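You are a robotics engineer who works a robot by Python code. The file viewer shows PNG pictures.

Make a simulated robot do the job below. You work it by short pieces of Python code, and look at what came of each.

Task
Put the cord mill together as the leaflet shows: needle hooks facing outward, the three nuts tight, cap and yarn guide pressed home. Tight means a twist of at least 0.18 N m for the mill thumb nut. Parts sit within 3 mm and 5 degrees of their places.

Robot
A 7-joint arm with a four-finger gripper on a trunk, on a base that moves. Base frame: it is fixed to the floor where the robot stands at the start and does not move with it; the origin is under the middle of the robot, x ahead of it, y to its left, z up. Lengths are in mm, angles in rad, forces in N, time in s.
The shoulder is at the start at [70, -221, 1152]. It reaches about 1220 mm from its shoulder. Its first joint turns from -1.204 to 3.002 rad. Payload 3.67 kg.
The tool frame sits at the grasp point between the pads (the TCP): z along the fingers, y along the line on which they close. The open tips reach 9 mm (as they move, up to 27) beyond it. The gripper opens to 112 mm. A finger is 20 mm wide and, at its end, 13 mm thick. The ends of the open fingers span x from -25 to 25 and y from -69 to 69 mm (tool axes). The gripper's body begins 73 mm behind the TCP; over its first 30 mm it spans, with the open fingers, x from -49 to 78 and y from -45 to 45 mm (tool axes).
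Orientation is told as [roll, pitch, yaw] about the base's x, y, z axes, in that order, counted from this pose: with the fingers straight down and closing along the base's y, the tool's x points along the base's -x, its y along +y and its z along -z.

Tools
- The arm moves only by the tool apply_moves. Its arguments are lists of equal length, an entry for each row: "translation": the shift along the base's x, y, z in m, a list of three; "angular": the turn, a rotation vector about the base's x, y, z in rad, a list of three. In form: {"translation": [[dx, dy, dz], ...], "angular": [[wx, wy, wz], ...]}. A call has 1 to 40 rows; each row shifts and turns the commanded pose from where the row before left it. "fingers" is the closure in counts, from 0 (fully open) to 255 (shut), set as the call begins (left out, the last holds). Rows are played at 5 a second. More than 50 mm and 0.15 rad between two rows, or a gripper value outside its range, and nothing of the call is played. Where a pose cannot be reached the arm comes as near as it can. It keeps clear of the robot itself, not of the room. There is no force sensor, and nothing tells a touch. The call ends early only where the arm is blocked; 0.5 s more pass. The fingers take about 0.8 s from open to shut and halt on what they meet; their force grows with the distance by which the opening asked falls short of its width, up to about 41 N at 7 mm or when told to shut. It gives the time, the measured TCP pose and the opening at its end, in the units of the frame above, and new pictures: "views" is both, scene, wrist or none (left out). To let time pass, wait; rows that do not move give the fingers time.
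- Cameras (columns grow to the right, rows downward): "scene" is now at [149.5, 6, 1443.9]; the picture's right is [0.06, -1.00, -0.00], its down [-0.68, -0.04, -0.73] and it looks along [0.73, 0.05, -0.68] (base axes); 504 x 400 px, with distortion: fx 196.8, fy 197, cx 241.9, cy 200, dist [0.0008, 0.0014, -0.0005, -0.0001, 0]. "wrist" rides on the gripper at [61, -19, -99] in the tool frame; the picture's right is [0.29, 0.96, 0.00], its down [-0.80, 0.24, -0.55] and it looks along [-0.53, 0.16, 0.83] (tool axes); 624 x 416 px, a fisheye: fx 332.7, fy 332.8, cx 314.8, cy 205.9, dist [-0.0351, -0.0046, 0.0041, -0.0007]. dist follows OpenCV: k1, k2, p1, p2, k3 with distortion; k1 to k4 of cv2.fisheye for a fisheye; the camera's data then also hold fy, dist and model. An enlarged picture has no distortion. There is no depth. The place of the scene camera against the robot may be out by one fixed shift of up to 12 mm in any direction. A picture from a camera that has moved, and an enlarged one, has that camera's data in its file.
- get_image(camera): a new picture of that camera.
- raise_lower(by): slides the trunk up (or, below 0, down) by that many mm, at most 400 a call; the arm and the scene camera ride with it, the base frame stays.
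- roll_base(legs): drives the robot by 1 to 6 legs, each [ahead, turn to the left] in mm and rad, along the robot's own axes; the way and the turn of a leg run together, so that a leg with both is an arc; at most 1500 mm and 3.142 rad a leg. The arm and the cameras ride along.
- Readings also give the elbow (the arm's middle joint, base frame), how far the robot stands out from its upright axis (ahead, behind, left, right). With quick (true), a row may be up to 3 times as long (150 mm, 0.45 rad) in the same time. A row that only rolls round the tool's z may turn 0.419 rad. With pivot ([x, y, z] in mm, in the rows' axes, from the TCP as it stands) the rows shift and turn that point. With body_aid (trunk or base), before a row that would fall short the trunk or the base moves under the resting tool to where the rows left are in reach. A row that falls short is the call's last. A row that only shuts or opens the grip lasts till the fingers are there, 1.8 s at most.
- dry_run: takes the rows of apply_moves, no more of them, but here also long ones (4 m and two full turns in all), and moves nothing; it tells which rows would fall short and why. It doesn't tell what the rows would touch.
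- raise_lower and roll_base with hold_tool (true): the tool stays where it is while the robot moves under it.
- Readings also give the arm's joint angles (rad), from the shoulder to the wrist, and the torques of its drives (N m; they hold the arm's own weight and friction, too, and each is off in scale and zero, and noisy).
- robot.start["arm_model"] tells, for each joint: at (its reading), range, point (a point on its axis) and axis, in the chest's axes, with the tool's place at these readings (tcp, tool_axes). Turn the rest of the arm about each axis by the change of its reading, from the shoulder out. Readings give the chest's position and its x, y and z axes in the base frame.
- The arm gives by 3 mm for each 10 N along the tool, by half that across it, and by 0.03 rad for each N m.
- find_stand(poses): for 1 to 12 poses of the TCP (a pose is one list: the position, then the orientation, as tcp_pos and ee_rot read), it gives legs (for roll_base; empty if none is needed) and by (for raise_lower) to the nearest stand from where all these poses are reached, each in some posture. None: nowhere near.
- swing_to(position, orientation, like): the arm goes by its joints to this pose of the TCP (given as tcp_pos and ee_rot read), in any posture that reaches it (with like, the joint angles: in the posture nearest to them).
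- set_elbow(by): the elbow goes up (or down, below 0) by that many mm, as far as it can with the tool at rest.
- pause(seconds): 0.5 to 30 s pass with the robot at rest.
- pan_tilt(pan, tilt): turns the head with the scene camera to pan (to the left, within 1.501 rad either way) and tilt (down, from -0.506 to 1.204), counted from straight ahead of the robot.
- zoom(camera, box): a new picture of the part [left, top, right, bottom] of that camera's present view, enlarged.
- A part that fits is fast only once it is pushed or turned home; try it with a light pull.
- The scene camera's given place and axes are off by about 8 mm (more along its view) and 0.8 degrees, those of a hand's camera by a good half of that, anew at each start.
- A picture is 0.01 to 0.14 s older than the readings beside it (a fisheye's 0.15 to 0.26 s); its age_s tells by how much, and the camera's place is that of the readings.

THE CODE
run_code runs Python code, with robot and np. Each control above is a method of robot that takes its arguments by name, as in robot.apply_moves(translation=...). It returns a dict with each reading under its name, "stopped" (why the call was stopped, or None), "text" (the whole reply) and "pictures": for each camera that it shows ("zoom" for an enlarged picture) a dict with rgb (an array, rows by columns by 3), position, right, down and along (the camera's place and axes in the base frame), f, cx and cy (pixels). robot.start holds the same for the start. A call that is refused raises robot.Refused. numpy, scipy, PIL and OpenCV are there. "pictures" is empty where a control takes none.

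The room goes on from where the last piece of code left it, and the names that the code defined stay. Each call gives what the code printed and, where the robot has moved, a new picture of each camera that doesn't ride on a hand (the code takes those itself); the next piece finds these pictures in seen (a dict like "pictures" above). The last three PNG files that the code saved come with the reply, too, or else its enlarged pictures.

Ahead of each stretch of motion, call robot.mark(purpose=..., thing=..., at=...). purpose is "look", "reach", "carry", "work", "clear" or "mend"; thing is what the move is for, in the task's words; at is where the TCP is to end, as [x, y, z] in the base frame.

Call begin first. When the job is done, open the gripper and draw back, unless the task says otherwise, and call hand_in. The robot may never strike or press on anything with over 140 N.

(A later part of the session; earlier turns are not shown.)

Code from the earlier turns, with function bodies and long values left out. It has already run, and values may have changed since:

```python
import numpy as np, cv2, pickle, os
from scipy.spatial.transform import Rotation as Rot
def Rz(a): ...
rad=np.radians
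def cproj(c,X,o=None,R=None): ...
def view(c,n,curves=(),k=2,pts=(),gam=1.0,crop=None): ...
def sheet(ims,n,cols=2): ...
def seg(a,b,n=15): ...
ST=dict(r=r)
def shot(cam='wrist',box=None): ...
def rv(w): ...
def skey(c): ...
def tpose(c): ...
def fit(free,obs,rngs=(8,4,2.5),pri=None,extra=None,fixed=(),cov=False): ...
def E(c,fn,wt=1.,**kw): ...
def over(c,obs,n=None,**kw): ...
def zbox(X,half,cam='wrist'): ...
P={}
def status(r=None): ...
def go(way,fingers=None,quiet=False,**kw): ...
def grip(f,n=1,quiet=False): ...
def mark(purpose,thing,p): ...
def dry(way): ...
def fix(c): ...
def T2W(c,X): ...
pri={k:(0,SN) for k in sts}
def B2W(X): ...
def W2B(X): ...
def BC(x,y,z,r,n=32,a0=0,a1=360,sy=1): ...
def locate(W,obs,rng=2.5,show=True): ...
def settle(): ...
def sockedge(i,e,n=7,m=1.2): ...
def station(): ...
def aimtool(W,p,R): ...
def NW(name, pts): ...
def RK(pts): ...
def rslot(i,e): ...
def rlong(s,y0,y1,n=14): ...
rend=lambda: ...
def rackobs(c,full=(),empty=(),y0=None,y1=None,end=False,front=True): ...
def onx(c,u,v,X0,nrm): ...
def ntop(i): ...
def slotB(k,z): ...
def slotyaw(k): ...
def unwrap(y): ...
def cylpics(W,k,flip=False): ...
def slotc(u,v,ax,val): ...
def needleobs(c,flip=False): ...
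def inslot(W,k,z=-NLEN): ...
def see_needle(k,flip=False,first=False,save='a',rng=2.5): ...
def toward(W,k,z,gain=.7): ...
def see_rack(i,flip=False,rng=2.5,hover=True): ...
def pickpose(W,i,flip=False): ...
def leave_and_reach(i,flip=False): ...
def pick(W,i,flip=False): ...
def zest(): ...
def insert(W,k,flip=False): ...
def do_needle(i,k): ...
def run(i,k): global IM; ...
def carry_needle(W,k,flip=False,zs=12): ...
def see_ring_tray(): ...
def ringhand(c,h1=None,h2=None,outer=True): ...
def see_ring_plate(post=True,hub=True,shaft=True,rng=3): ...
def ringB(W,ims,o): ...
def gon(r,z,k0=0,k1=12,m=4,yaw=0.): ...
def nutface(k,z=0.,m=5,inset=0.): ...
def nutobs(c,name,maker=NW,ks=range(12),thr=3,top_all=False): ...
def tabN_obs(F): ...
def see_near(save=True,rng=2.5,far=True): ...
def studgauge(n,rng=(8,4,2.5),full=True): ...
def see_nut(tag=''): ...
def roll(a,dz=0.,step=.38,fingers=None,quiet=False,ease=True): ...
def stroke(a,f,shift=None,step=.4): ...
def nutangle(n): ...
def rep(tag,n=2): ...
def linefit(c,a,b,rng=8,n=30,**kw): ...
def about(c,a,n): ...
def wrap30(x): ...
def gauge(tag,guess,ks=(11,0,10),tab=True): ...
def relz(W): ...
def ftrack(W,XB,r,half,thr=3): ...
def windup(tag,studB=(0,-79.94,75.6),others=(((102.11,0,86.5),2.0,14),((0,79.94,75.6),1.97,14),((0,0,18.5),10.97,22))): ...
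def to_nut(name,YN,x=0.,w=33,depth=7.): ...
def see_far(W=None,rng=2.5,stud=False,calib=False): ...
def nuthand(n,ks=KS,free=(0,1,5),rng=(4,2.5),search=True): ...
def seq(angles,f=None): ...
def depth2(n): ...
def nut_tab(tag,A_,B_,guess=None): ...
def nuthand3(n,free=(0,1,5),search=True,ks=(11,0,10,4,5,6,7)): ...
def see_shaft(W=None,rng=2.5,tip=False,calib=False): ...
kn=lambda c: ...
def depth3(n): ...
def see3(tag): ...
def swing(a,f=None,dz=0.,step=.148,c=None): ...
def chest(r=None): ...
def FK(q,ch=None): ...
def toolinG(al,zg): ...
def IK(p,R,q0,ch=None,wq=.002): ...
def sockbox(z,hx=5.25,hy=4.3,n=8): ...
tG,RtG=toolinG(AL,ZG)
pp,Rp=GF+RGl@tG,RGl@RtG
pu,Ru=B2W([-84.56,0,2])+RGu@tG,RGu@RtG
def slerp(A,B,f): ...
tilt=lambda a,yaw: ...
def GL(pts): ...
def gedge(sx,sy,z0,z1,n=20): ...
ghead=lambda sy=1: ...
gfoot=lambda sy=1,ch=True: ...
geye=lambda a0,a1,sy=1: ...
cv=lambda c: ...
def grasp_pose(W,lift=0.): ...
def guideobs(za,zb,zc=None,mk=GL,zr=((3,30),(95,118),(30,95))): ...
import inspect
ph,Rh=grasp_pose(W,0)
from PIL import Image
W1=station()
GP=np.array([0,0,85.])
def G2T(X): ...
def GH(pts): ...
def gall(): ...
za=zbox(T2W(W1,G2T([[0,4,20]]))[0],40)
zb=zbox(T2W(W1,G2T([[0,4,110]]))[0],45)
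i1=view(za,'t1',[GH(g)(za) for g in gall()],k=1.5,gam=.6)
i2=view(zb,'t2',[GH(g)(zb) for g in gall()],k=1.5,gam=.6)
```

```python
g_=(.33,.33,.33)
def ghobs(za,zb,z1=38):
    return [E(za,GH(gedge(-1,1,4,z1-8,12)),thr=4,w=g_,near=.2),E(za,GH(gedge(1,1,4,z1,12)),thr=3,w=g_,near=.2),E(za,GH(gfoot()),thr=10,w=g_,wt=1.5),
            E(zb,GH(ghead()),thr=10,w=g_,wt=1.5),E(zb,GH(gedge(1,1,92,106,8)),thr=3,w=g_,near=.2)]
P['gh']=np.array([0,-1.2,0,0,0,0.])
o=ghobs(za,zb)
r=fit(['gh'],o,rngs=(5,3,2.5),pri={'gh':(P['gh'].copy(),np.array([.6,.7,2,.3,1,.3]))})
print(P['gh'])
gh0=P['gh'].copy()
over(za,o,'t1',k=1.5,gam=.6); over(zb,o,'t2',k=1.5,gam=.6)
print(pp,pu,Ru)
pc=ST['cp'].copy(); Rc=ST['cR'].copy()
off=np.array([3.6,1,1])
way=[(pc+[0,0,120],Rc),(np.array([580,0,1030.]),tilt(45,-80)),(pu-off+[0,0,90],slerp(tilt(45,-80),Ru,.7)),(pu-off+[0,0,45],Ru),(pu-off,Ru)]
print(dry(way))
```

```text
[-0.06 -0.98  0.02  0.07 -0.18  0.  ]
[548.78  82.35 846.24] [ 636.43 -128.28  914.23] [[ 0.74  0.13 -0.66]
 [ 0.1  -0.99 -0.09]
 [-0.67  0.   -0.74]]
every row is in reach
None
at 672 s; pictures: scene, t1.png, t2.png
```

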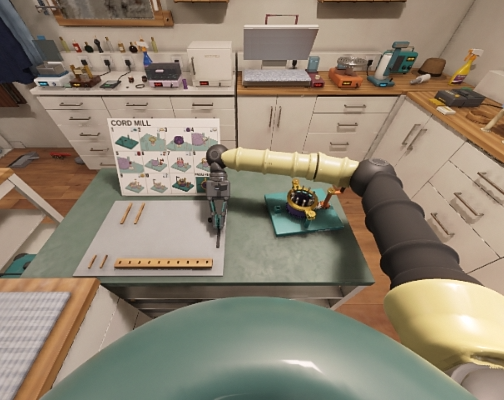

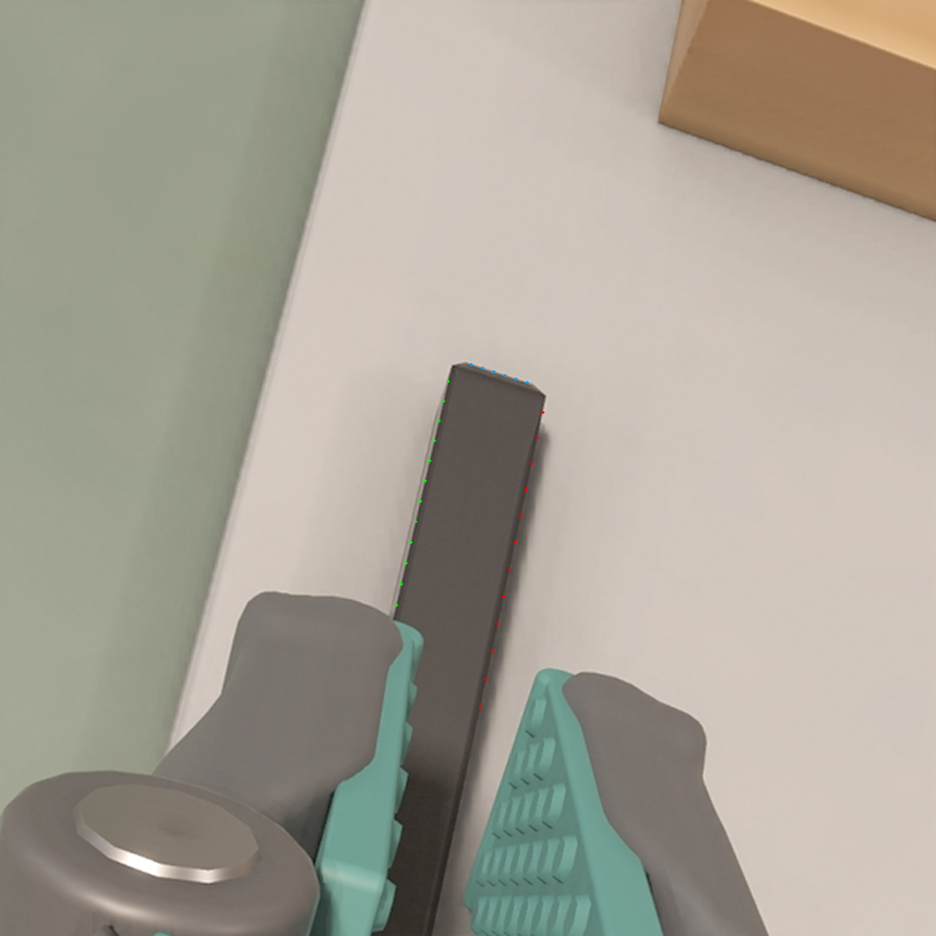

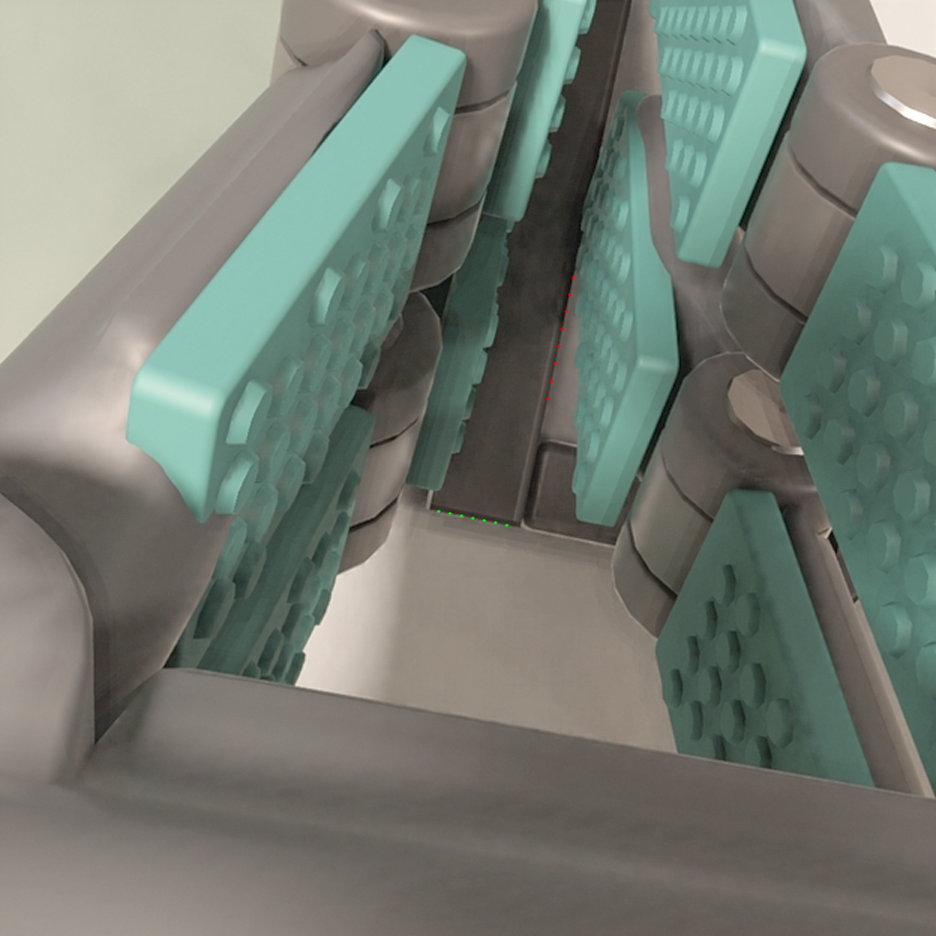

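```python
def guidepts():
    return G2T(np.vstack([seg([0,0,0],[0,0,120],25),seg([0,0,115.5],[46,0,115.5],10)]))
def handpts(w=10):
    o=[]
    for x in(-25,25):
        for sy in(-1,1):
            o+=[[x,sy*(w/2+13),28],[x,sy*(w/2+24),-21],[x,sy*45,-60]]
    for x in(-49,78):
        for y in(-45,45):
            for z in(-73,-103,-150): o.append([x,y,z])
    o+=[[90,-14,-102],[90,-14,-130]]
    return np.array(o,float)
def clear_mill(X):
    b=W2B(X); r=np.hypot(b[:,0],b[:,1]); d=[]
    def cyl(cx,cy,R,top):
        rr=np.maximum(np.hypot(b[:,0]-cx,b[:,1]-cy)-R,0); return np.hypot(rr,np.maximum(b[:,2]-top,0))
    return np.min([cyl(0,0,41,91),cyl(0,0,55,64),cyl(0,80,13,76),cyl(0,-80,13,76),cyl(0,60,13,64),cyl(0,-60,13,64),cyl(102,0,14,89),cyl(144,0,6,100),cyl(-84.56,0,15,23),b[:,2]],0)
def chk(way,p0,R0):
    for p,R in way:
        m=[1e9,1e9]
        for s in np.linspace(0,1,15):
            q=p0+(p-p0)*s+off; Q=slerp(R0,R,s)
            m[0]=min(m[0],clear_mill(guidepts()@Q.T+q).min()); m[1]=min(m[1],clear_mill(handpts()@Q.T+q).min())
        print(np.round(p),'guide',round(m[0]),'hand',round(m[1]),'foot B',W2B(G2T([[0,0,0]])@R.T+p+off)[0].round(1))
        p0,R0=p,R
way=[(pc+[0,0,100],Rc),(np.array([580,10,1020.]),tilt(45,-80)),(pu-off+[0,8,85],slerp(tilt(45,-80),Ru,.75)),(pu-off+[0,0,45],Ru)]
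chk(way,pc,Rc); dry(way)
```

```text
[545.  84. 947.] guide -11 hand -13 foot B [-319.9 -112.9   89.9]
[ 580.   10. 1020.] guide 89 hand 87 foot B [-271.3  -61.6  138. ]
[ 633. -121.  998.] guide 59 hand 69 foot B [-108.2   -1.    88.9]
[ 633. -129.  958.] guide 24 hand 35 foot B [-84.4  -0.9  47. ]
every row is in reach
at 672 s; pictures: scene
```

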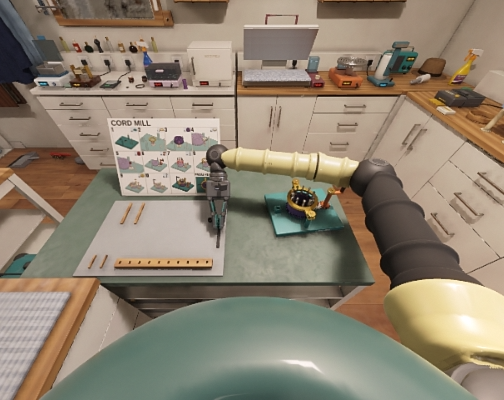

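```python
chk([(pu-off,Ru)],pu-off+[0,0,45],Ru)
mark('carry','yarn guide',pu)
go([(pc+[0,0,12],Rc,50),(pc+[0,0,100],Rc,150),(np.array([580,10,1020.]),tilt(45,-80),160),(pu-off+[0,8,85],slerp(tilt(45,-80),Ru,.75),140),(pu-off+[0,0,58],Ru,80)])
go([(pu-off+[0,0,33],Ru,40)])
settle(); status()
W=station()
Image.fromarray(W['rgb']).resize((1248,832),Image.LANCZOS).save('a.png')
print(tpose(W))
```

```text
[ 633. -129.  913.] guide 0 hand 20 foot B [-84.4  -0.9   2. ]
t 678.7 p [ 635.88 -131.13  970.3 ] yaw -172.5 err [ 3.05 -1.84 -0.93] mrad [ 0.7  0.1 -2.2] w 10.3 j [2.068, 0.492, 0.874, 1.688, 2.505, 1.663, 0.712] tq [43.58, -1.49, 16.0, -4.84, 0.55, 0.87, -0.03] 
t 680.2 p [ 635.73 -131.29  944.9 ] yaw -172.5 err [ 2.9  -2.01 -1.33] mrad [ 2.2  0.3 -3.5] w 10.3 j [2.04, 0.489, 0.864, 1.688, 2.487, 1.634, 0.705] tq [45.24, -3.31, 16.24, -4.02, 0.54, 1.08, -0.14] 
t 680.7 p [ 635.61 -131.36  945.1 ] yaw -172.5 err [ 2.77 -2.08 -1.13] mrad [ 2.2  0.3 -3.5] w 10.3 j [2.04, 0.489, 0.864, 1.688, 2.487, 1.634, 0.705] tq [45.46, -2.76, 16.5, -4.82, 0.5, 0.99, -0.12] 
(array([ 634.74, -130.48,  945.41]), array([[ 0.74,  0.13, -0.66],
       [ 0.1 , -0.99, -0.08],
       [-0.67, -0.  , -0.74]]))
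at 681 s; pictures: scene, a.png
```

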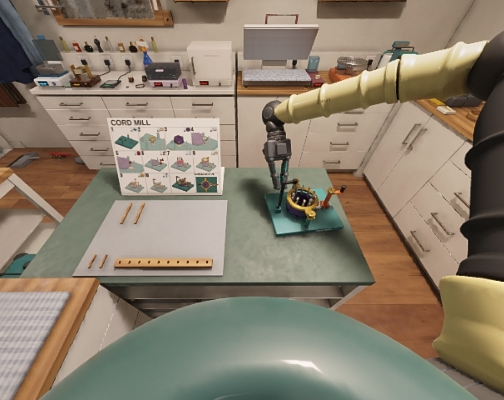

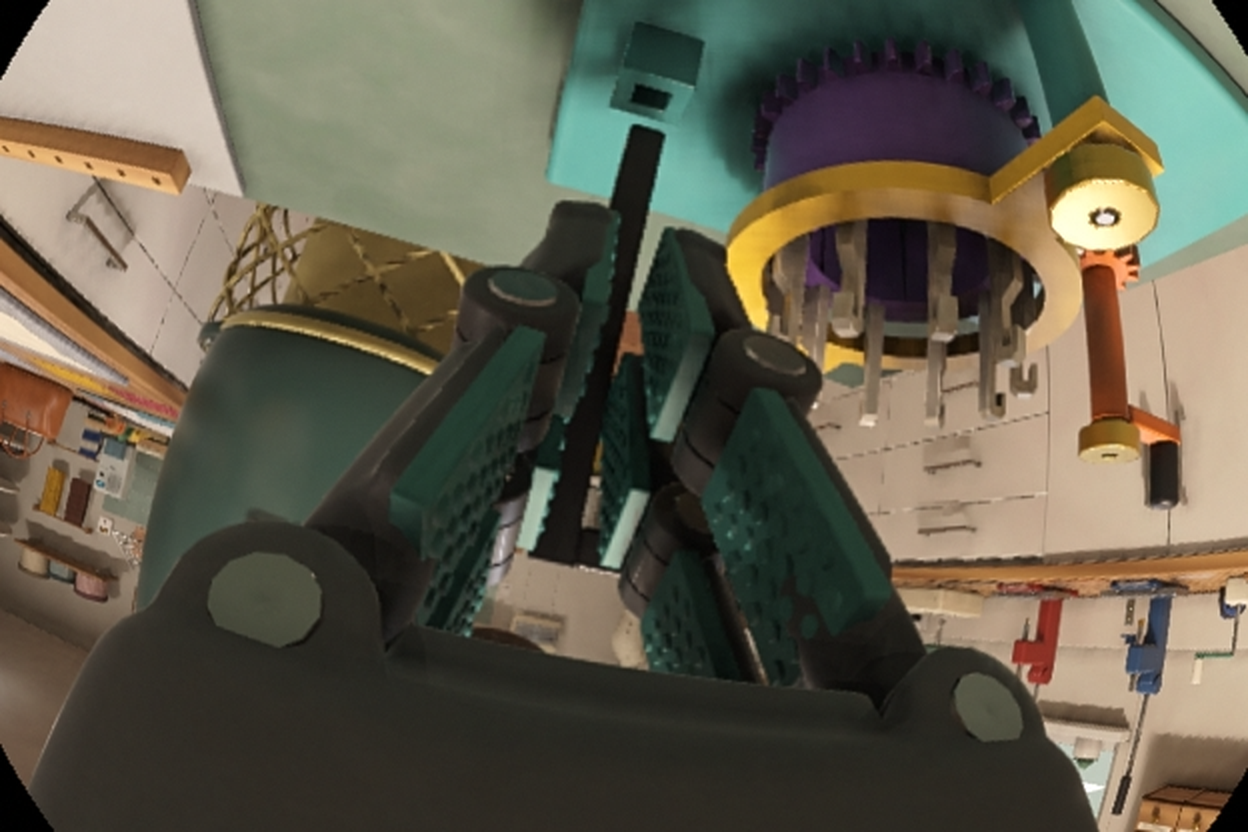

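```python
zs=zbox(B2W([[-84.56,0,22]])[0],28)
zn=zbox(B2W([[0,80,70]])[0],40)
zh=zbox(T2W(W,G2T([[0,4,110]]))[0],45)
zr=zbox(B2W([[-5,0,55]])[0],100)
cs=[sockedge(2,e)(zs) for e in range(4)]+[sockedge(4,e)(zs) for e in range(4)]+[sockbox(0,10.88,10.07)]
i1=view(zs,'t1',cs+[GH(g)(zs) for g in gall()],k=1.6,gam=.6)
i2=view(zn,None,[BC(0,'py','sz','srt',sy=1)(zn)],k=1,gam=.8)
i3=view(zh,None,[GH(g)(zh) for g in gall()],k=1,gam=.5)
i4=view(zr,None,[BC(0,0,63.6,55,64)(zr),BC(0,0,55.6,55,64)(zr)],k=1,gam=.7)
sheet([i2,i3,i4],'t2',3)
```

```text
at 681 s; pictures: t1.png, t2.png
```

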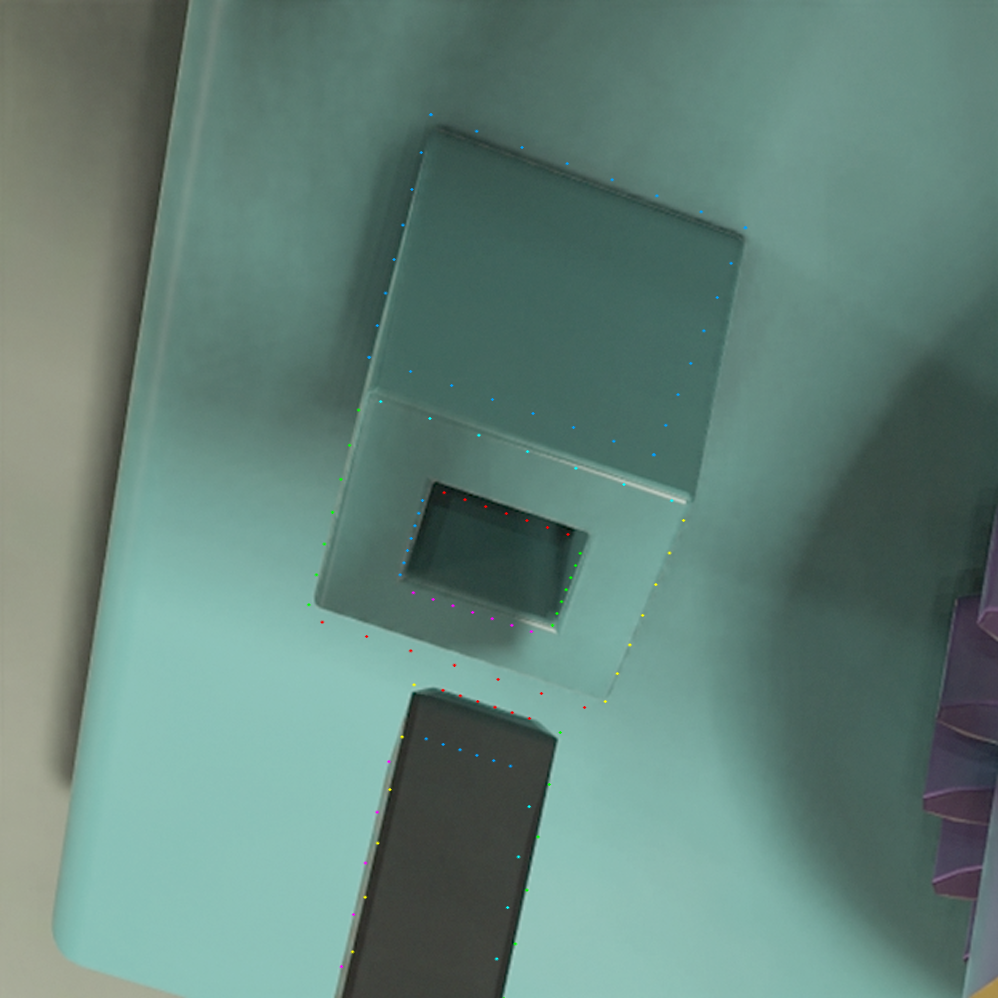

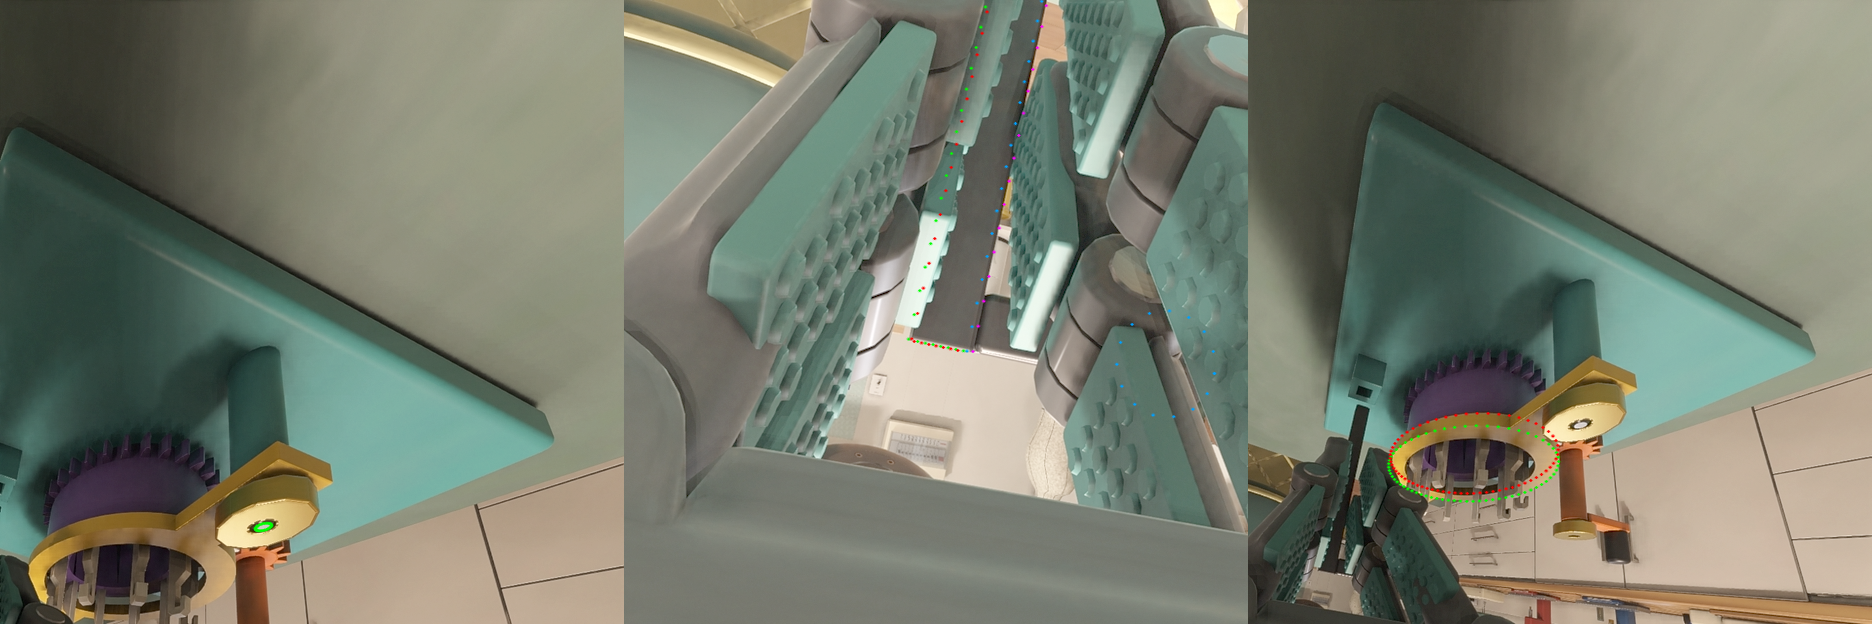

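```python
ss=zbox(B2W([[-84.56,0,28]])[0],12,'scene')
def GW(pts,W=W): return lambda c:T2W(W,G2T(pts() if callable(pts) else pts))
cs=[sockedge(2,e)(ss) for e in range(4)]+[sockedge(4,e)(ss) for e in range(4)]+[sockbox(0,10.88,10.07)]
view(ss,'t1',cs+[GW(g)(ss) for g in gall()],k=1.8,gam=.6)
view(ss,'t2',[],k=1.8,gam=.5)
print(ss['rgb'].shape,ss['f'],ss['o'])
print([k for k in P.keys() if not k.startswith('n')])
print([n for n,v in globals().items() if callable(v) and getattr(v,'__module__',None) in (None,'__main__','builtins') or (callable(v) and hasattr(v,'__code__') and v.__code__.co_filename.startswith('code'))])
```

```text
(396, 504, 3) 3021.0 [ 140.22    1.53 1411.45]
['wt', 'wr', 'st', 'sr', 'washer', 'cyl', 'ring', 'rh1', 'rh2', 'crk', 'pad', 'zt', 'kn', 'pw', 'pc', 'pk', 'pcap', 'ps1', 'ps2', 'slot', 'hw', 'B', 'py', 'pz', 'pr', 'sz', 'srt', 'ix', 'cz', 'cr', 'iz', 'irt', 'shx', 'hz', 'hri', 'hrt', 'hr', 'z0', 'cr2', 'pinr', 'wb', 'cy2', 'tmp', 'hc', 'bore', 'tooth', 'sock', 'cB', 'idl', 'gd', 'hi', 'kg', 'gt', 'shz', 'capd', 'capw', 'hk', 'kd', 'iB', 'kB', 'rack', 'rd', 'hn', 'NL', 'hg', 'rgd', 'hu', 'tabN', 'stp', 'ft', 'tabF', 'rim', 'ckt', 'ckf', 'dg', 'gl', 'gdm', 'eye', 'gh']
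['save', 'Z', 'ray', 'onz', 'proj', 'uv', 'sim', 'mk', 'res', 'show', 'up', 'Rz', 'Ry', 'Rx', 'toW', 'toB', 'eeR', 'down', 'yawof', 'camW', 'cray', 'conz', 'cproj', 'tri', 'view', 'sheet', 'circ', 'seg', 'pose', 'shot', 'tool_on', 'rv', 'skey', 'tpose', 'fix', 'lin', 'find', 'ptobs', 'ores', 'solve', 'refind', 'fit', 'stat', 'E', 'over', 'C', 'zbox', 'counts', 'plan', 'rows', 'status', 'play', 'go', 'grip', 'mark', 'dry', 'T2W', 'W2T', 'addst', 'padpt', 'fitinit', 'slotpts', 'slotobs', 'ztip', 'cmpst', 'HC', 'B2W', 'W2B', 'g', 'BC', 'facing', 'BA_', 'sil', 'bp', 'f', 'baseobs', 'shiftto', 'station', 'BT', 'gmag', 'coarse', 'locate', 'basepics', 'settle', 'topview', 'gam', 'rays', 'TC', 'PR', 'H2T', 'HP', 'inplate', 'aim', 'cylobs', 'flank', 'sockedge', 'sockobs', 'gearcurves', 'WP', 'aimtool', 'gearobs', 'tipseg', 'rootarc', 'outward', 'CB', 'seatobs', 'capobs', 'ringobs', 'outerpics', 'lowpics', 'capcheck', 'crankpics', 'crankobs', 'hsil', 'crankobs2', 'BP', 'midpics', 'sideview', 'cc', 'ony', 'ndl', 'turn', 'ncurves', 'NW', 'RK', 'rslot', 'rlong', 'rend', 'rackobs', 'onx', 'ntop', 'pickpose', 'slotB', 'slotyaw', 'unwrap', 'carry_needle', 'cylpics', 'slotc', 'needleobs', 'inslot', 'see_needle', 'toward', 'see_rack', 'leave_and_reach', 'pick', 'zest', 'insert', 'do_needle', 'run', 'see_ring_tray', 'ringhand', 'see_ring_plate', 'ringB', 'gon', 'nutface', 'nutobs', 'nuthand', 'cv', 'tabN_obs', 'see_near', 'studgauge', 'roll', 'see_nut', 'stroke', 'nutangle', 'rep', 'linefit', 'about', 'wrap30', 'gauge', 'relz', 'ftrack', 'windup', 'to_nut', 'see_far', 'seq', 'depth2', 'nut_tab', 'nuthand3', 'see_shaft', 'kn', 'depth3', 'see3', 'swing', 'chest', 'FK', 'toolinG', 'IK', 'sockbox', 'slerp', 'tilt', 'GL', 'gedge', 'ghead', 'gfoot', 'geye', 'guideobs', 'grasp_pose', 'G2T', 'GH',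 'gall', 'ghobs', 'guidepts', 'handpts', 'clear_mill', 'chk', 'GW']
at 681 s; pictures: t1.png, t2.png
```

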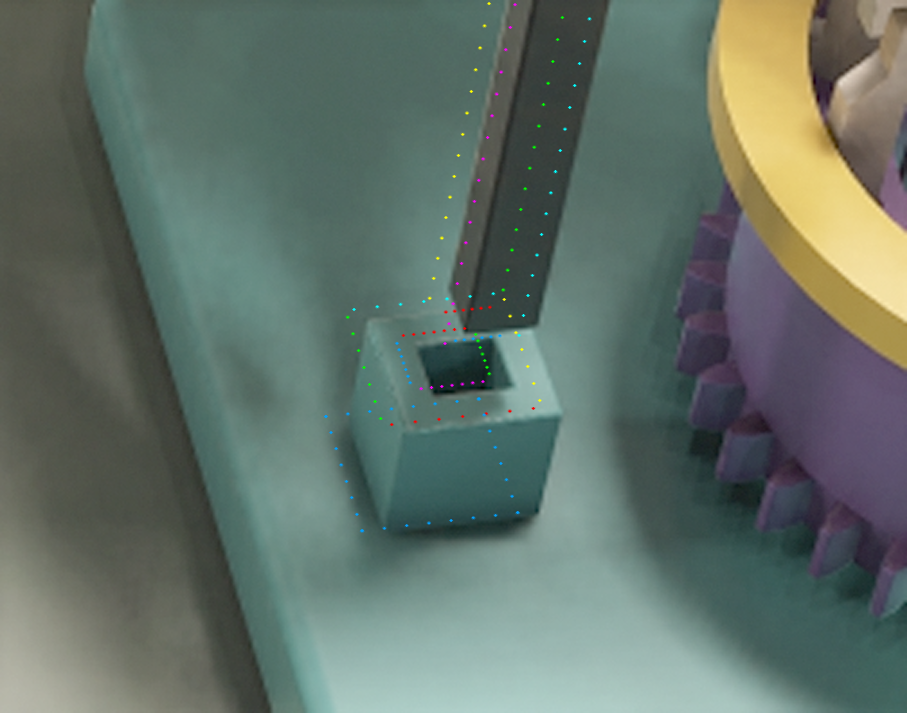

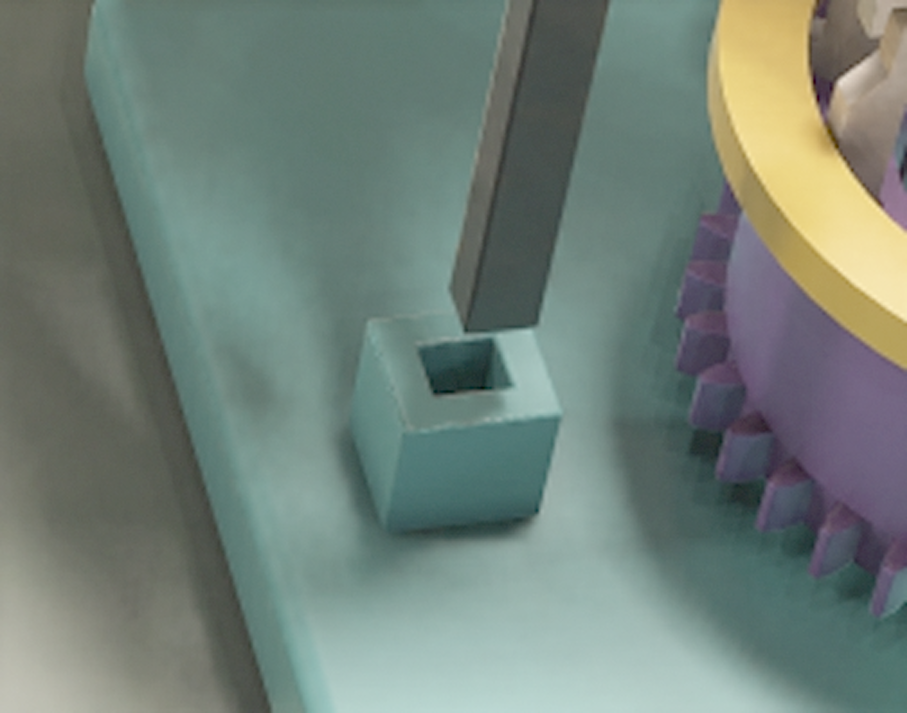

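```python
from scipy.optimize import least_squares
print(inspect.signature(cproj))
k=skey(W); print(k,P[k],pri[k])
zt_=zbox(B2W([[0,80,P['sz'][0] if np.ndim(P['sz']) else P['sz']]])[0],14)
print(P['sz'],P['srt'],P['py'])
view(zt_,'t1',[BC(0,'py','sz','srt',sy=1)(zt_)],k=1.4,gam=1)
zr=zbox(B2W([[0,30,60]])[0],42)
view(zr,'t2',[BC(0,0,63.6,55,128)(zr),BC(0,0,55.6,55,128)(zr)],k=1.6,gam=.8)
print(P['rgd'],P['ring'])
```

```text
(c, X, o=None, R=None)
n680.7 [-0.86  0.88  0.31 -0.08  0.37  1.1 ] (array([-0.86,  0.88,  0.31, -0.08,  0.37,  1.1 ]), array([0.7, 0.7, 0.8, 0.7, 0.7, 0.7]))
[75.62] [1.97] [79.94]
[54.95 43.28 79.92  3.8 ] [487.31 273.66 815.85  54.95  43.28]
at 681 s; pictures: t1.png, t2.png
```

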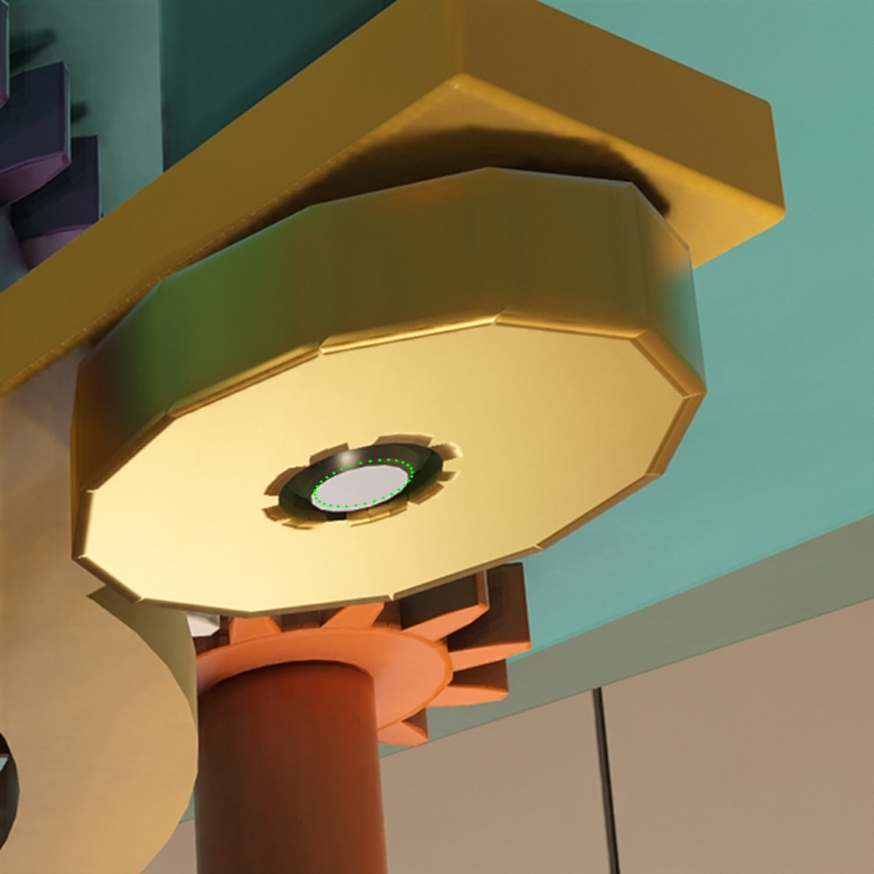

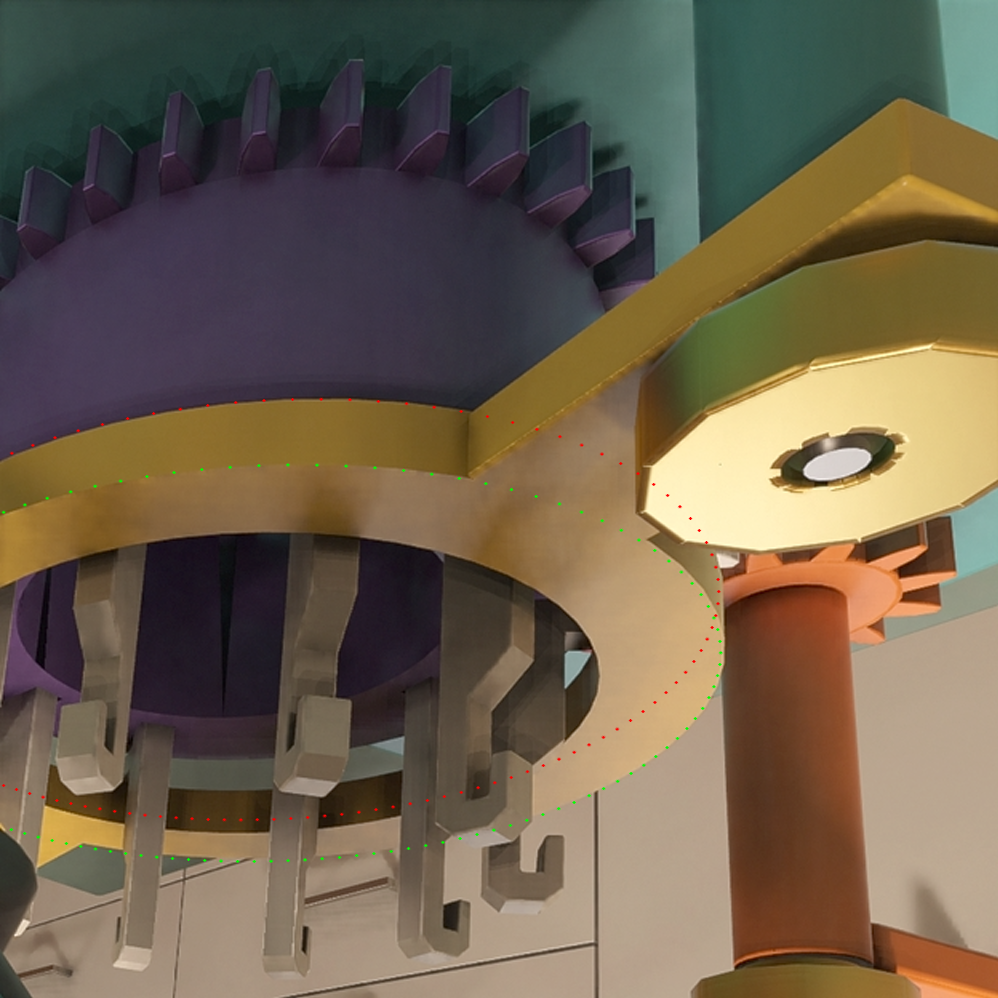

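```python
o=[E(zt_,BC(0,'py','sz','srt',sy=1),thr=10,wt=1.5)]
def arc(z,r,a0,a1,n=20): return lambda c:B2W(np.array([[r*np.cos(t),r*np.sin(t),z] for t in np.radians(np.linspace(a0,a1,n))]))
o+=[E(zr,arc(55.6,54.95,108,150),thr=6),E(zr,arc(63.6,54.95,20,50),thr=3),E(zr,arc(63.6,43.28,60,150),thr=6)]
locate(W,o,rng=1.5)
over(zr,o[1:],'t2',k=1.4,gam=.8)
def nutc(z,r): return B2W(np.array([[r*np.cos(t),79.94+r*np.sin(t),z] for t in np.radians(np.linspace(60,230,30))]))
view(zt_,'t1',[nutc(63.6,13),nutc(66,13),nutc(75.4,13),B2W(np.array([[-13,93,63.6],[-13,93,55.6],[13,93,63.6],[13,93,55.6]]))],k=1.5,gam=.8)
print(P['kn'],P['tabF'])
```

```text
loc n680.7 vis-cmd [ 2.15 -1.11 -0.94] [ 2.32  1.05 -2.28] pts 69 res 0.72 max 1.35
[26.71 13.74 49.27] [11.71 -9.3 ]
at 681 s; pictures: t2.png, t1.png
```

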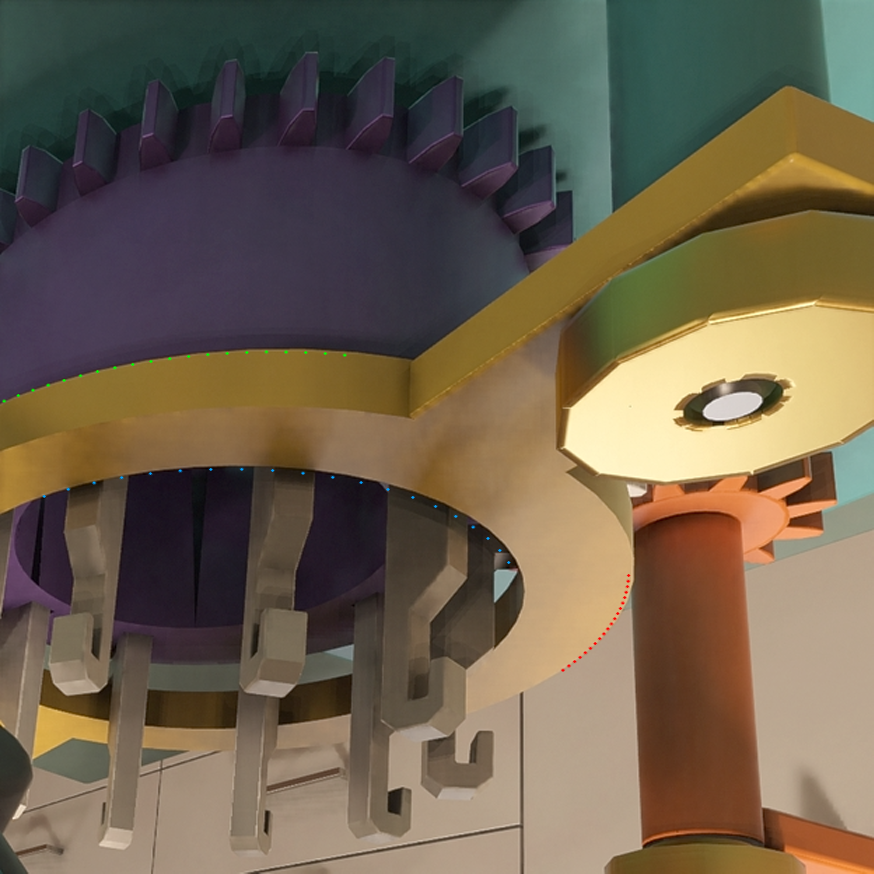

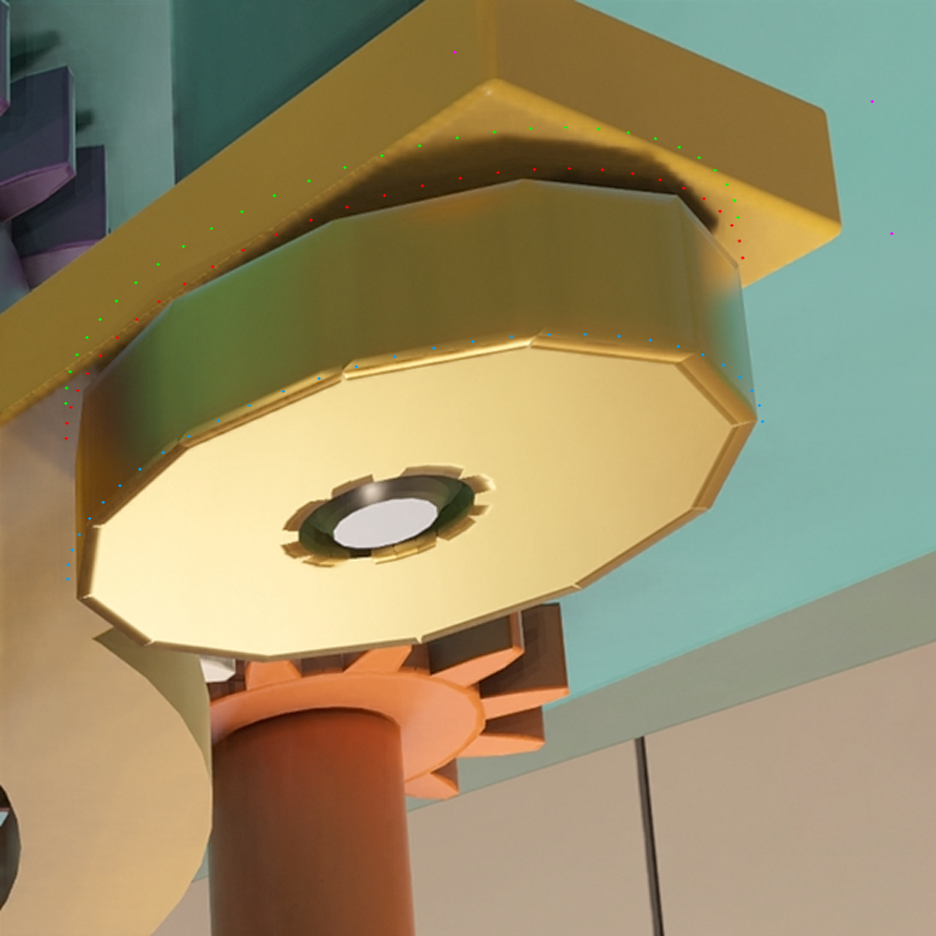

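```python
def joint(zs,ss,pw,ps,fw,fs,gpri=np.array([.5,.5,.5,.25,.5,.3]),spri=None):
    k=skey(W); k0=P[k].copy(); g0=P['gh'].copy()
    s0=np.array([-84.56,0,22.3,10.6,9.7,5.4,4.4]) if spri is None else spri[0]
    ssig=np.array([.4,.4,.7,.5,.5,.3,.3]) if spri is None else spri[1]
    def f(v):
        P[k]=k0+v[:6]; P['gh']=g0+v[6:12]; s=s0+v[12:19]; sh=v[19:21]; r=[]
        for c in (W,zs): fix(c)
        def sp(t):
            kind,sx,sy=t
            if kind=='top': return [s[0]+sx*s[3],s[1]+sy*s[4],s[2]]
            if kind=='base': return [s[0]+sx*s[3],s[1]+sy*s[4],0]
            return [s[0]+sx*s[5],s[1]+sy*s[6],s[2]]
        for t,uv_ in pw.items(): r+=list((cproj(zs,B2W([sp(t)]))[0]-np.array(uv_)/1.6+.2)/1.6)
        for t,uv_ in ps.items(): r+=list((cproj(ss,B2W([sp(t)]))[0]+sh-np.array(uv_)/1.8+.2)/1.)
        for t,uv_ in fw.items(): r+=list((cproj(zs,T2W(W,G2T([t])))[0]-np.array(uv_)/1.6+.2)/1.2)
        for t,uv_ in fs.items(): r+=list((cproj(ss,T2W(W,G2T([t])))[0]+sh-np.array(uv_)/1.8+.2)/1.)
        return np.r_[r,v[:3]/.35,v[3:6]/.7,v[6:12]/gpri,v[12:19]/ssig]
    R_=least_squares(f,np.zeros(21),loss='soft_l1'); r=f(R_.x)
    print('res',np.round(r,1)); print('st',R_.x[:6],'gh',P['gh'],'sock',s0+R_.x[12:19],'sh',R_.x[19:])
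    return s0+R_.x[12:19]
pw={('top',-1,1):(369,391),('top',1,1):(692,502),('top',1,-1):(606,703),('top',-1,-1):(314,603),('base',-1,1):(434,124),('base',1,1):(745,234),
    ('hole',-1,1):(432,480),('hole',1,1):(589,534),('hole',1,-1):(556,630),('hole',-1,-1):(404,577)}
ps={('top',-1,1):(368,319),('top',-1,-1):(403,431),('top',1,-1):(562,413),('hole',-1,1):(418,346),('hole',1,1):(497,337),('hole',1,-1):(514,386),('hole',-1,-1):(434,395),('base',-1,-1):(388,529),('base',1,-1):(540,513)}
fw={(-5,4,1.5):(412,693),(5,4,1.5):(557,740)}
fs={(-5,-4,1.5):(465,332),(5,-4,1.5):(539,324),(-5,4,1.5):(450,290)}
SK=joint(zs,ss,pw,ps,fw,fs)
def ginB(W): 
    return W2B(T2W(W,G2T([[0,0,0],[0,0,120.2],[37.5,0,115.5]])))
print(ginB(W))
```

```text
res [ 0.1  0.   0.  -0.3 -0.1 -0.8 -0.1  0.9  0.1  0.1  0.2  0.8 -0.1  0.4  0.4  0.1 -0.6 -1.5 -0.4 -0.4  0.5 -0.   1.3 -0.2  0.7 -0.3 -0.3 -0.7 -0.4 -0.7 -0.2  0.1  0.1
  0.1 -1.4  1.1  0.   0.  -0.2 -0.1  0.5  0.2  0.   1.  -0.   0.9 -0.3 -1.2  0.3  0.4  0.7  0.1  0.  -0.  -0.1  0.9  2.4  0.4  0.1  0.1  0.3 -0.3 -0.7  0.4  0.1  0.2
  0.1]
st [ 0.09  0.13  0.24  0.05  0.03 -0.01] gh [-0.09 -0.54  1.21  0.17 -0.15  0.03] sock [-84.42  -0.12  21.83  10.81   9.77   5.46   4.42] sh [12.61  1.09]
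[[-82.94  -1.95  34.54]
 [-82.95  -2.22 154.74]
 [-45.45  -2.28 150.04]]
at 681 s; pictures: none, as the robot has not moved
```

```python
def guideaim(W,zfoot,dxy=(0,0)):
    # tool pose that puts the guide upright with its foot over the hole
    g=P['gh']; Q=rv(np.radians(g[3:]))
    Rg_t=RtG.T@Q                      # guide axes in the tool
    R=Rz(rad(P['B'][3]))@Rg_t.T
    p=B2W([[SK[0]+dxy[0],SK[1]+dxy[1],zfoot]])[0]-R@G2T([[0,0,0]])[0]
    return aimtool(W,p,R)
print(P['B'])
p1,R1=guideaim(W,25.); print(p1-ST['cp'],Rot.from_matrix(R1@ST['cR'].T).as_rotvec()*1e3)
go([(p1,R1,25)]); settle(); status()
Wp=W; W=station()
zs=zbox(B2W([[-84.56,0,22]])[0],28); zt_=zbox(B2W([[0,80,75.6]])[0],14); zr=zbox(B2W([[0,30,60]])[0],42); ss=zbox(B2W([[-84.56,0,28]])[0],12,'scene')
o=[E(zt_,BC(0,'py','sz','srt',sy=1),thr=10,wt=1.5),E(zr,arc(55.6,54.95,108,150),thr=6),E(zr,arc(63.6,54.95,20,50),thr=3),E(zr,arc(63.6,43.28,60,150),thr=6)]
locate(W,o,rng=1.5)
print(ginB(W))
def sockc(s): 
    out=[]
    for (a,b,z) in ((s[3],s[4],s[2]),(s[5],s[6],s[2]),(s[3],s[4],0)):
        c=[[-a,-b],[a,-b],[a,b],[-a,b],[-a,-b]]; out.append(B2W(np.vstack([seg(np.r_[c[i],z],np.r_[c[i+1],z],6) for i in range(4)])+[s[0],s[1],0]))
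    return out
view(zs,'t1',sockc(SK)+[GH(g)(zs) for g in gall()],k=1.6,gam=.6)
view(ss,'t2',[],k=1.8,gam=.5)
```

```text
[ 613.51 -216.61  823.74  -82.46]
[ 1.81  1.78 -9.62] [-0.16  2.27  1.71]
t 681.7 p [ 636.85 -129.11  935.8 ] yaw -172.5 err [ 2.2  -1.61 -0.81] mrad [ 2.4 -2.  -5.3] w 10.3 j [2.026, 0.482, 0.86, 1.681, 2.482, 1.625, 0.702] tq [46.14, -2.15, 15.97, -4.69, 0.2, 0.94, -0.04] 
t 682.2 p [ 636.66 -129.06  936.  ] yaw -172.5 err [ 2.01 -1.56 -0.61] mrad [ 2.4 -2.  -5.3] w 10.3 j [2.028, 0.482, 0.86, 1.681, 2.48, 1.625, 0.702] tq [45.93, -1.8, 18.11, -4.99, 0.5, 0.98, 0.0] 
loc n682.2 vis-cmd [ 2.63 -1.47 -0.69] [ 2.45 -0.37 -4.4 ] pts 70 res 0.64 max 1.25
[[-83.96   0.33  24.96]
 [-83.97   0.15 145.16]
 [-46.47   0.08 140.46]]
at 682 s; pictures: scene, t1.png, t2.png
```

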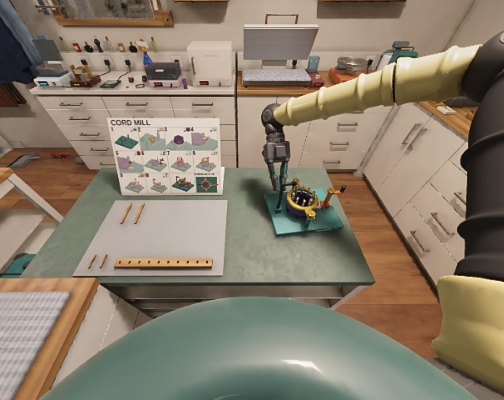

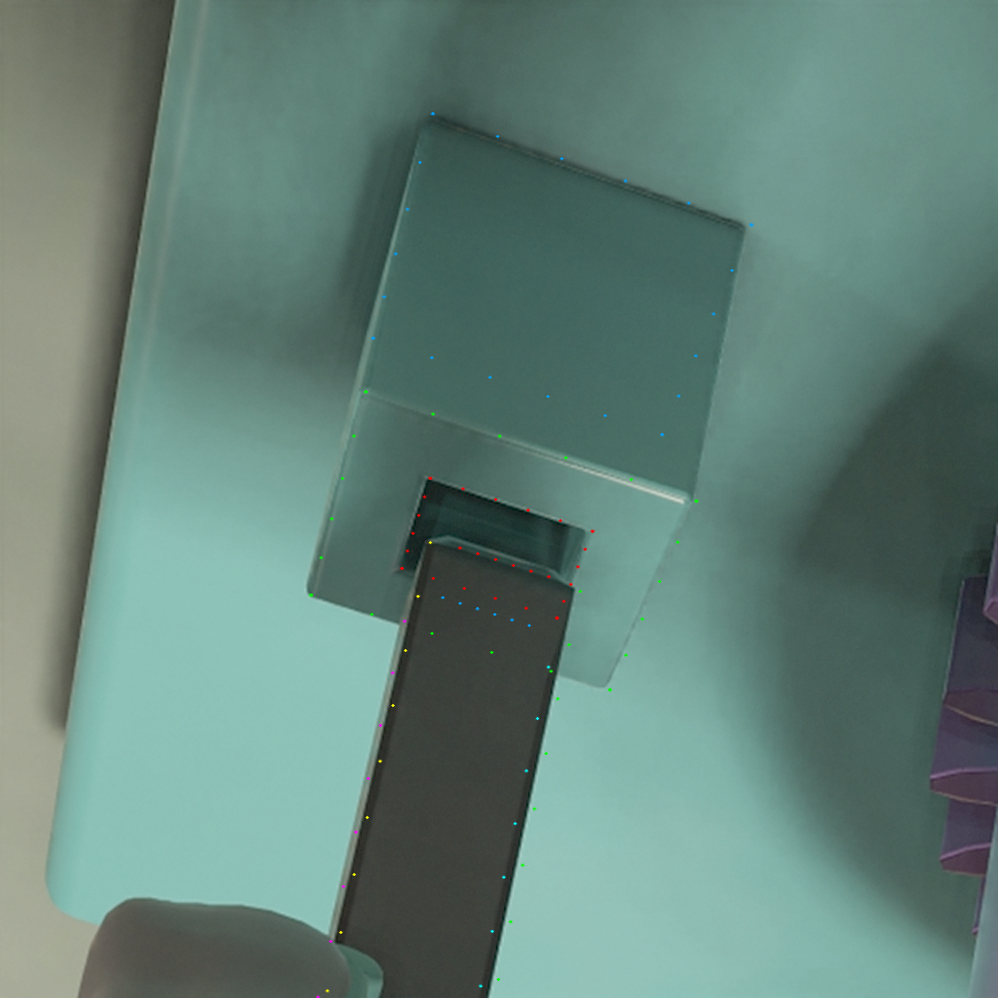

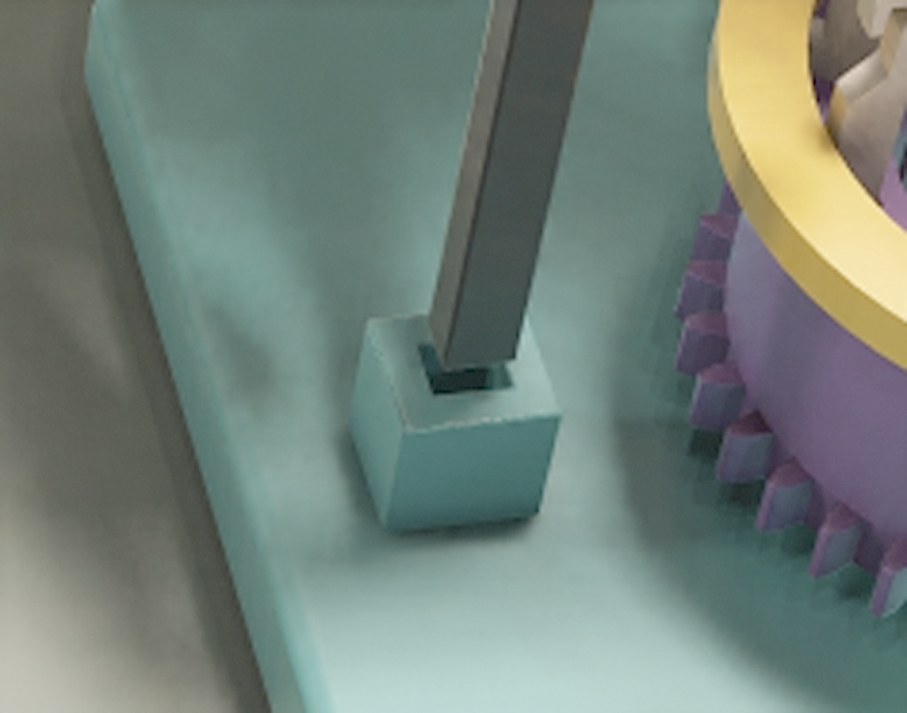

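```python
pa,Ra=guideaim(W,23.,(-.2,0)); pb,Rb=guideaim(W,8.,(-.2,0))
go([(pa,Ra,12),(pb,Rb,20)]); settle(); status()
def see_guide(show=True,zf=22):
    global W,zs,zt_,zr,ss,zh,o
    W=station()
    zs=zbox(B2W([[-84.56,0,zf]])[0],28); zt_=zbox(B2W([[0,80,75.6]])[0],14); zr=zbox(B2W([[0,30,60]])[0],42); ss=zbox(B2W([[-84.56,0,28]])[0],12,'scene')
    zh=zbox(T2W(W,G2T([[0,4,118]]))[0],25)
    o=[E(zt_,BC(0,'py','sz','srt',sy=1),thr=10,wt=1.5),E(zr,arc(55.6,54.95,108,150),thr=6),E(zr,arc(63.6,54.95,20,50),thr=3),E(zr,arc(63.6,43.28,60,150),thr=6)]
    locate(W,o,rng=1.5); print(ginB(W))
    i1=view(zs,None,sockc(SK)+[GH(g)(zs) for g in gall()],k=1.3,gam=.6); i2=view(zh,None,[GH(g)(zh) for g in gall()],k=1.3,gam=.6)
    sheet([i1,i2],'t1',2); view(ss,'t2',[],k=1.5,gam=.5)
see_guide()
```

```text
t 683.9 p [ 636.16 -128.61  918.4 ] yaw -172.6 err [ 1.93 -1.79 -1.2 ] mrad [-1.   0.1 -5.7] w 10.3 j [2.007, 0.475, 0.852, 1.679, 2.47, 1.606, 0.698] tq [46.08, -1.75, 16.29, -5.18, 0.53, 1.03, -0.17] 
t 684.4 p [ 636.32 -128.76  918.4 ] yaw -172.6 err [ 2.1  -1.94 -1.2 ] mrad [ 0.5  0.3 -7. ] w 10.3 j [2.007, 0.475, 0.852, 1.679, 2.47, 1.606, 0.698] tq [47.07, -1.69, 16.81, -3.81, 0.35, 0.87, -0.11] 
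loc n684.4 vis-cmd [ 2.46 -1.31 -0.61] [ 0.43  0.97 -5.6 ] pts 74 res 0.55 max 0.77
[[-84.68  -0.41   8.13]
 [-84.9   -0.22 128.33]
 [-47.39  -0.27 123.7 ]]
at 684 s; pictures: scene, t1.png, t2.png
```

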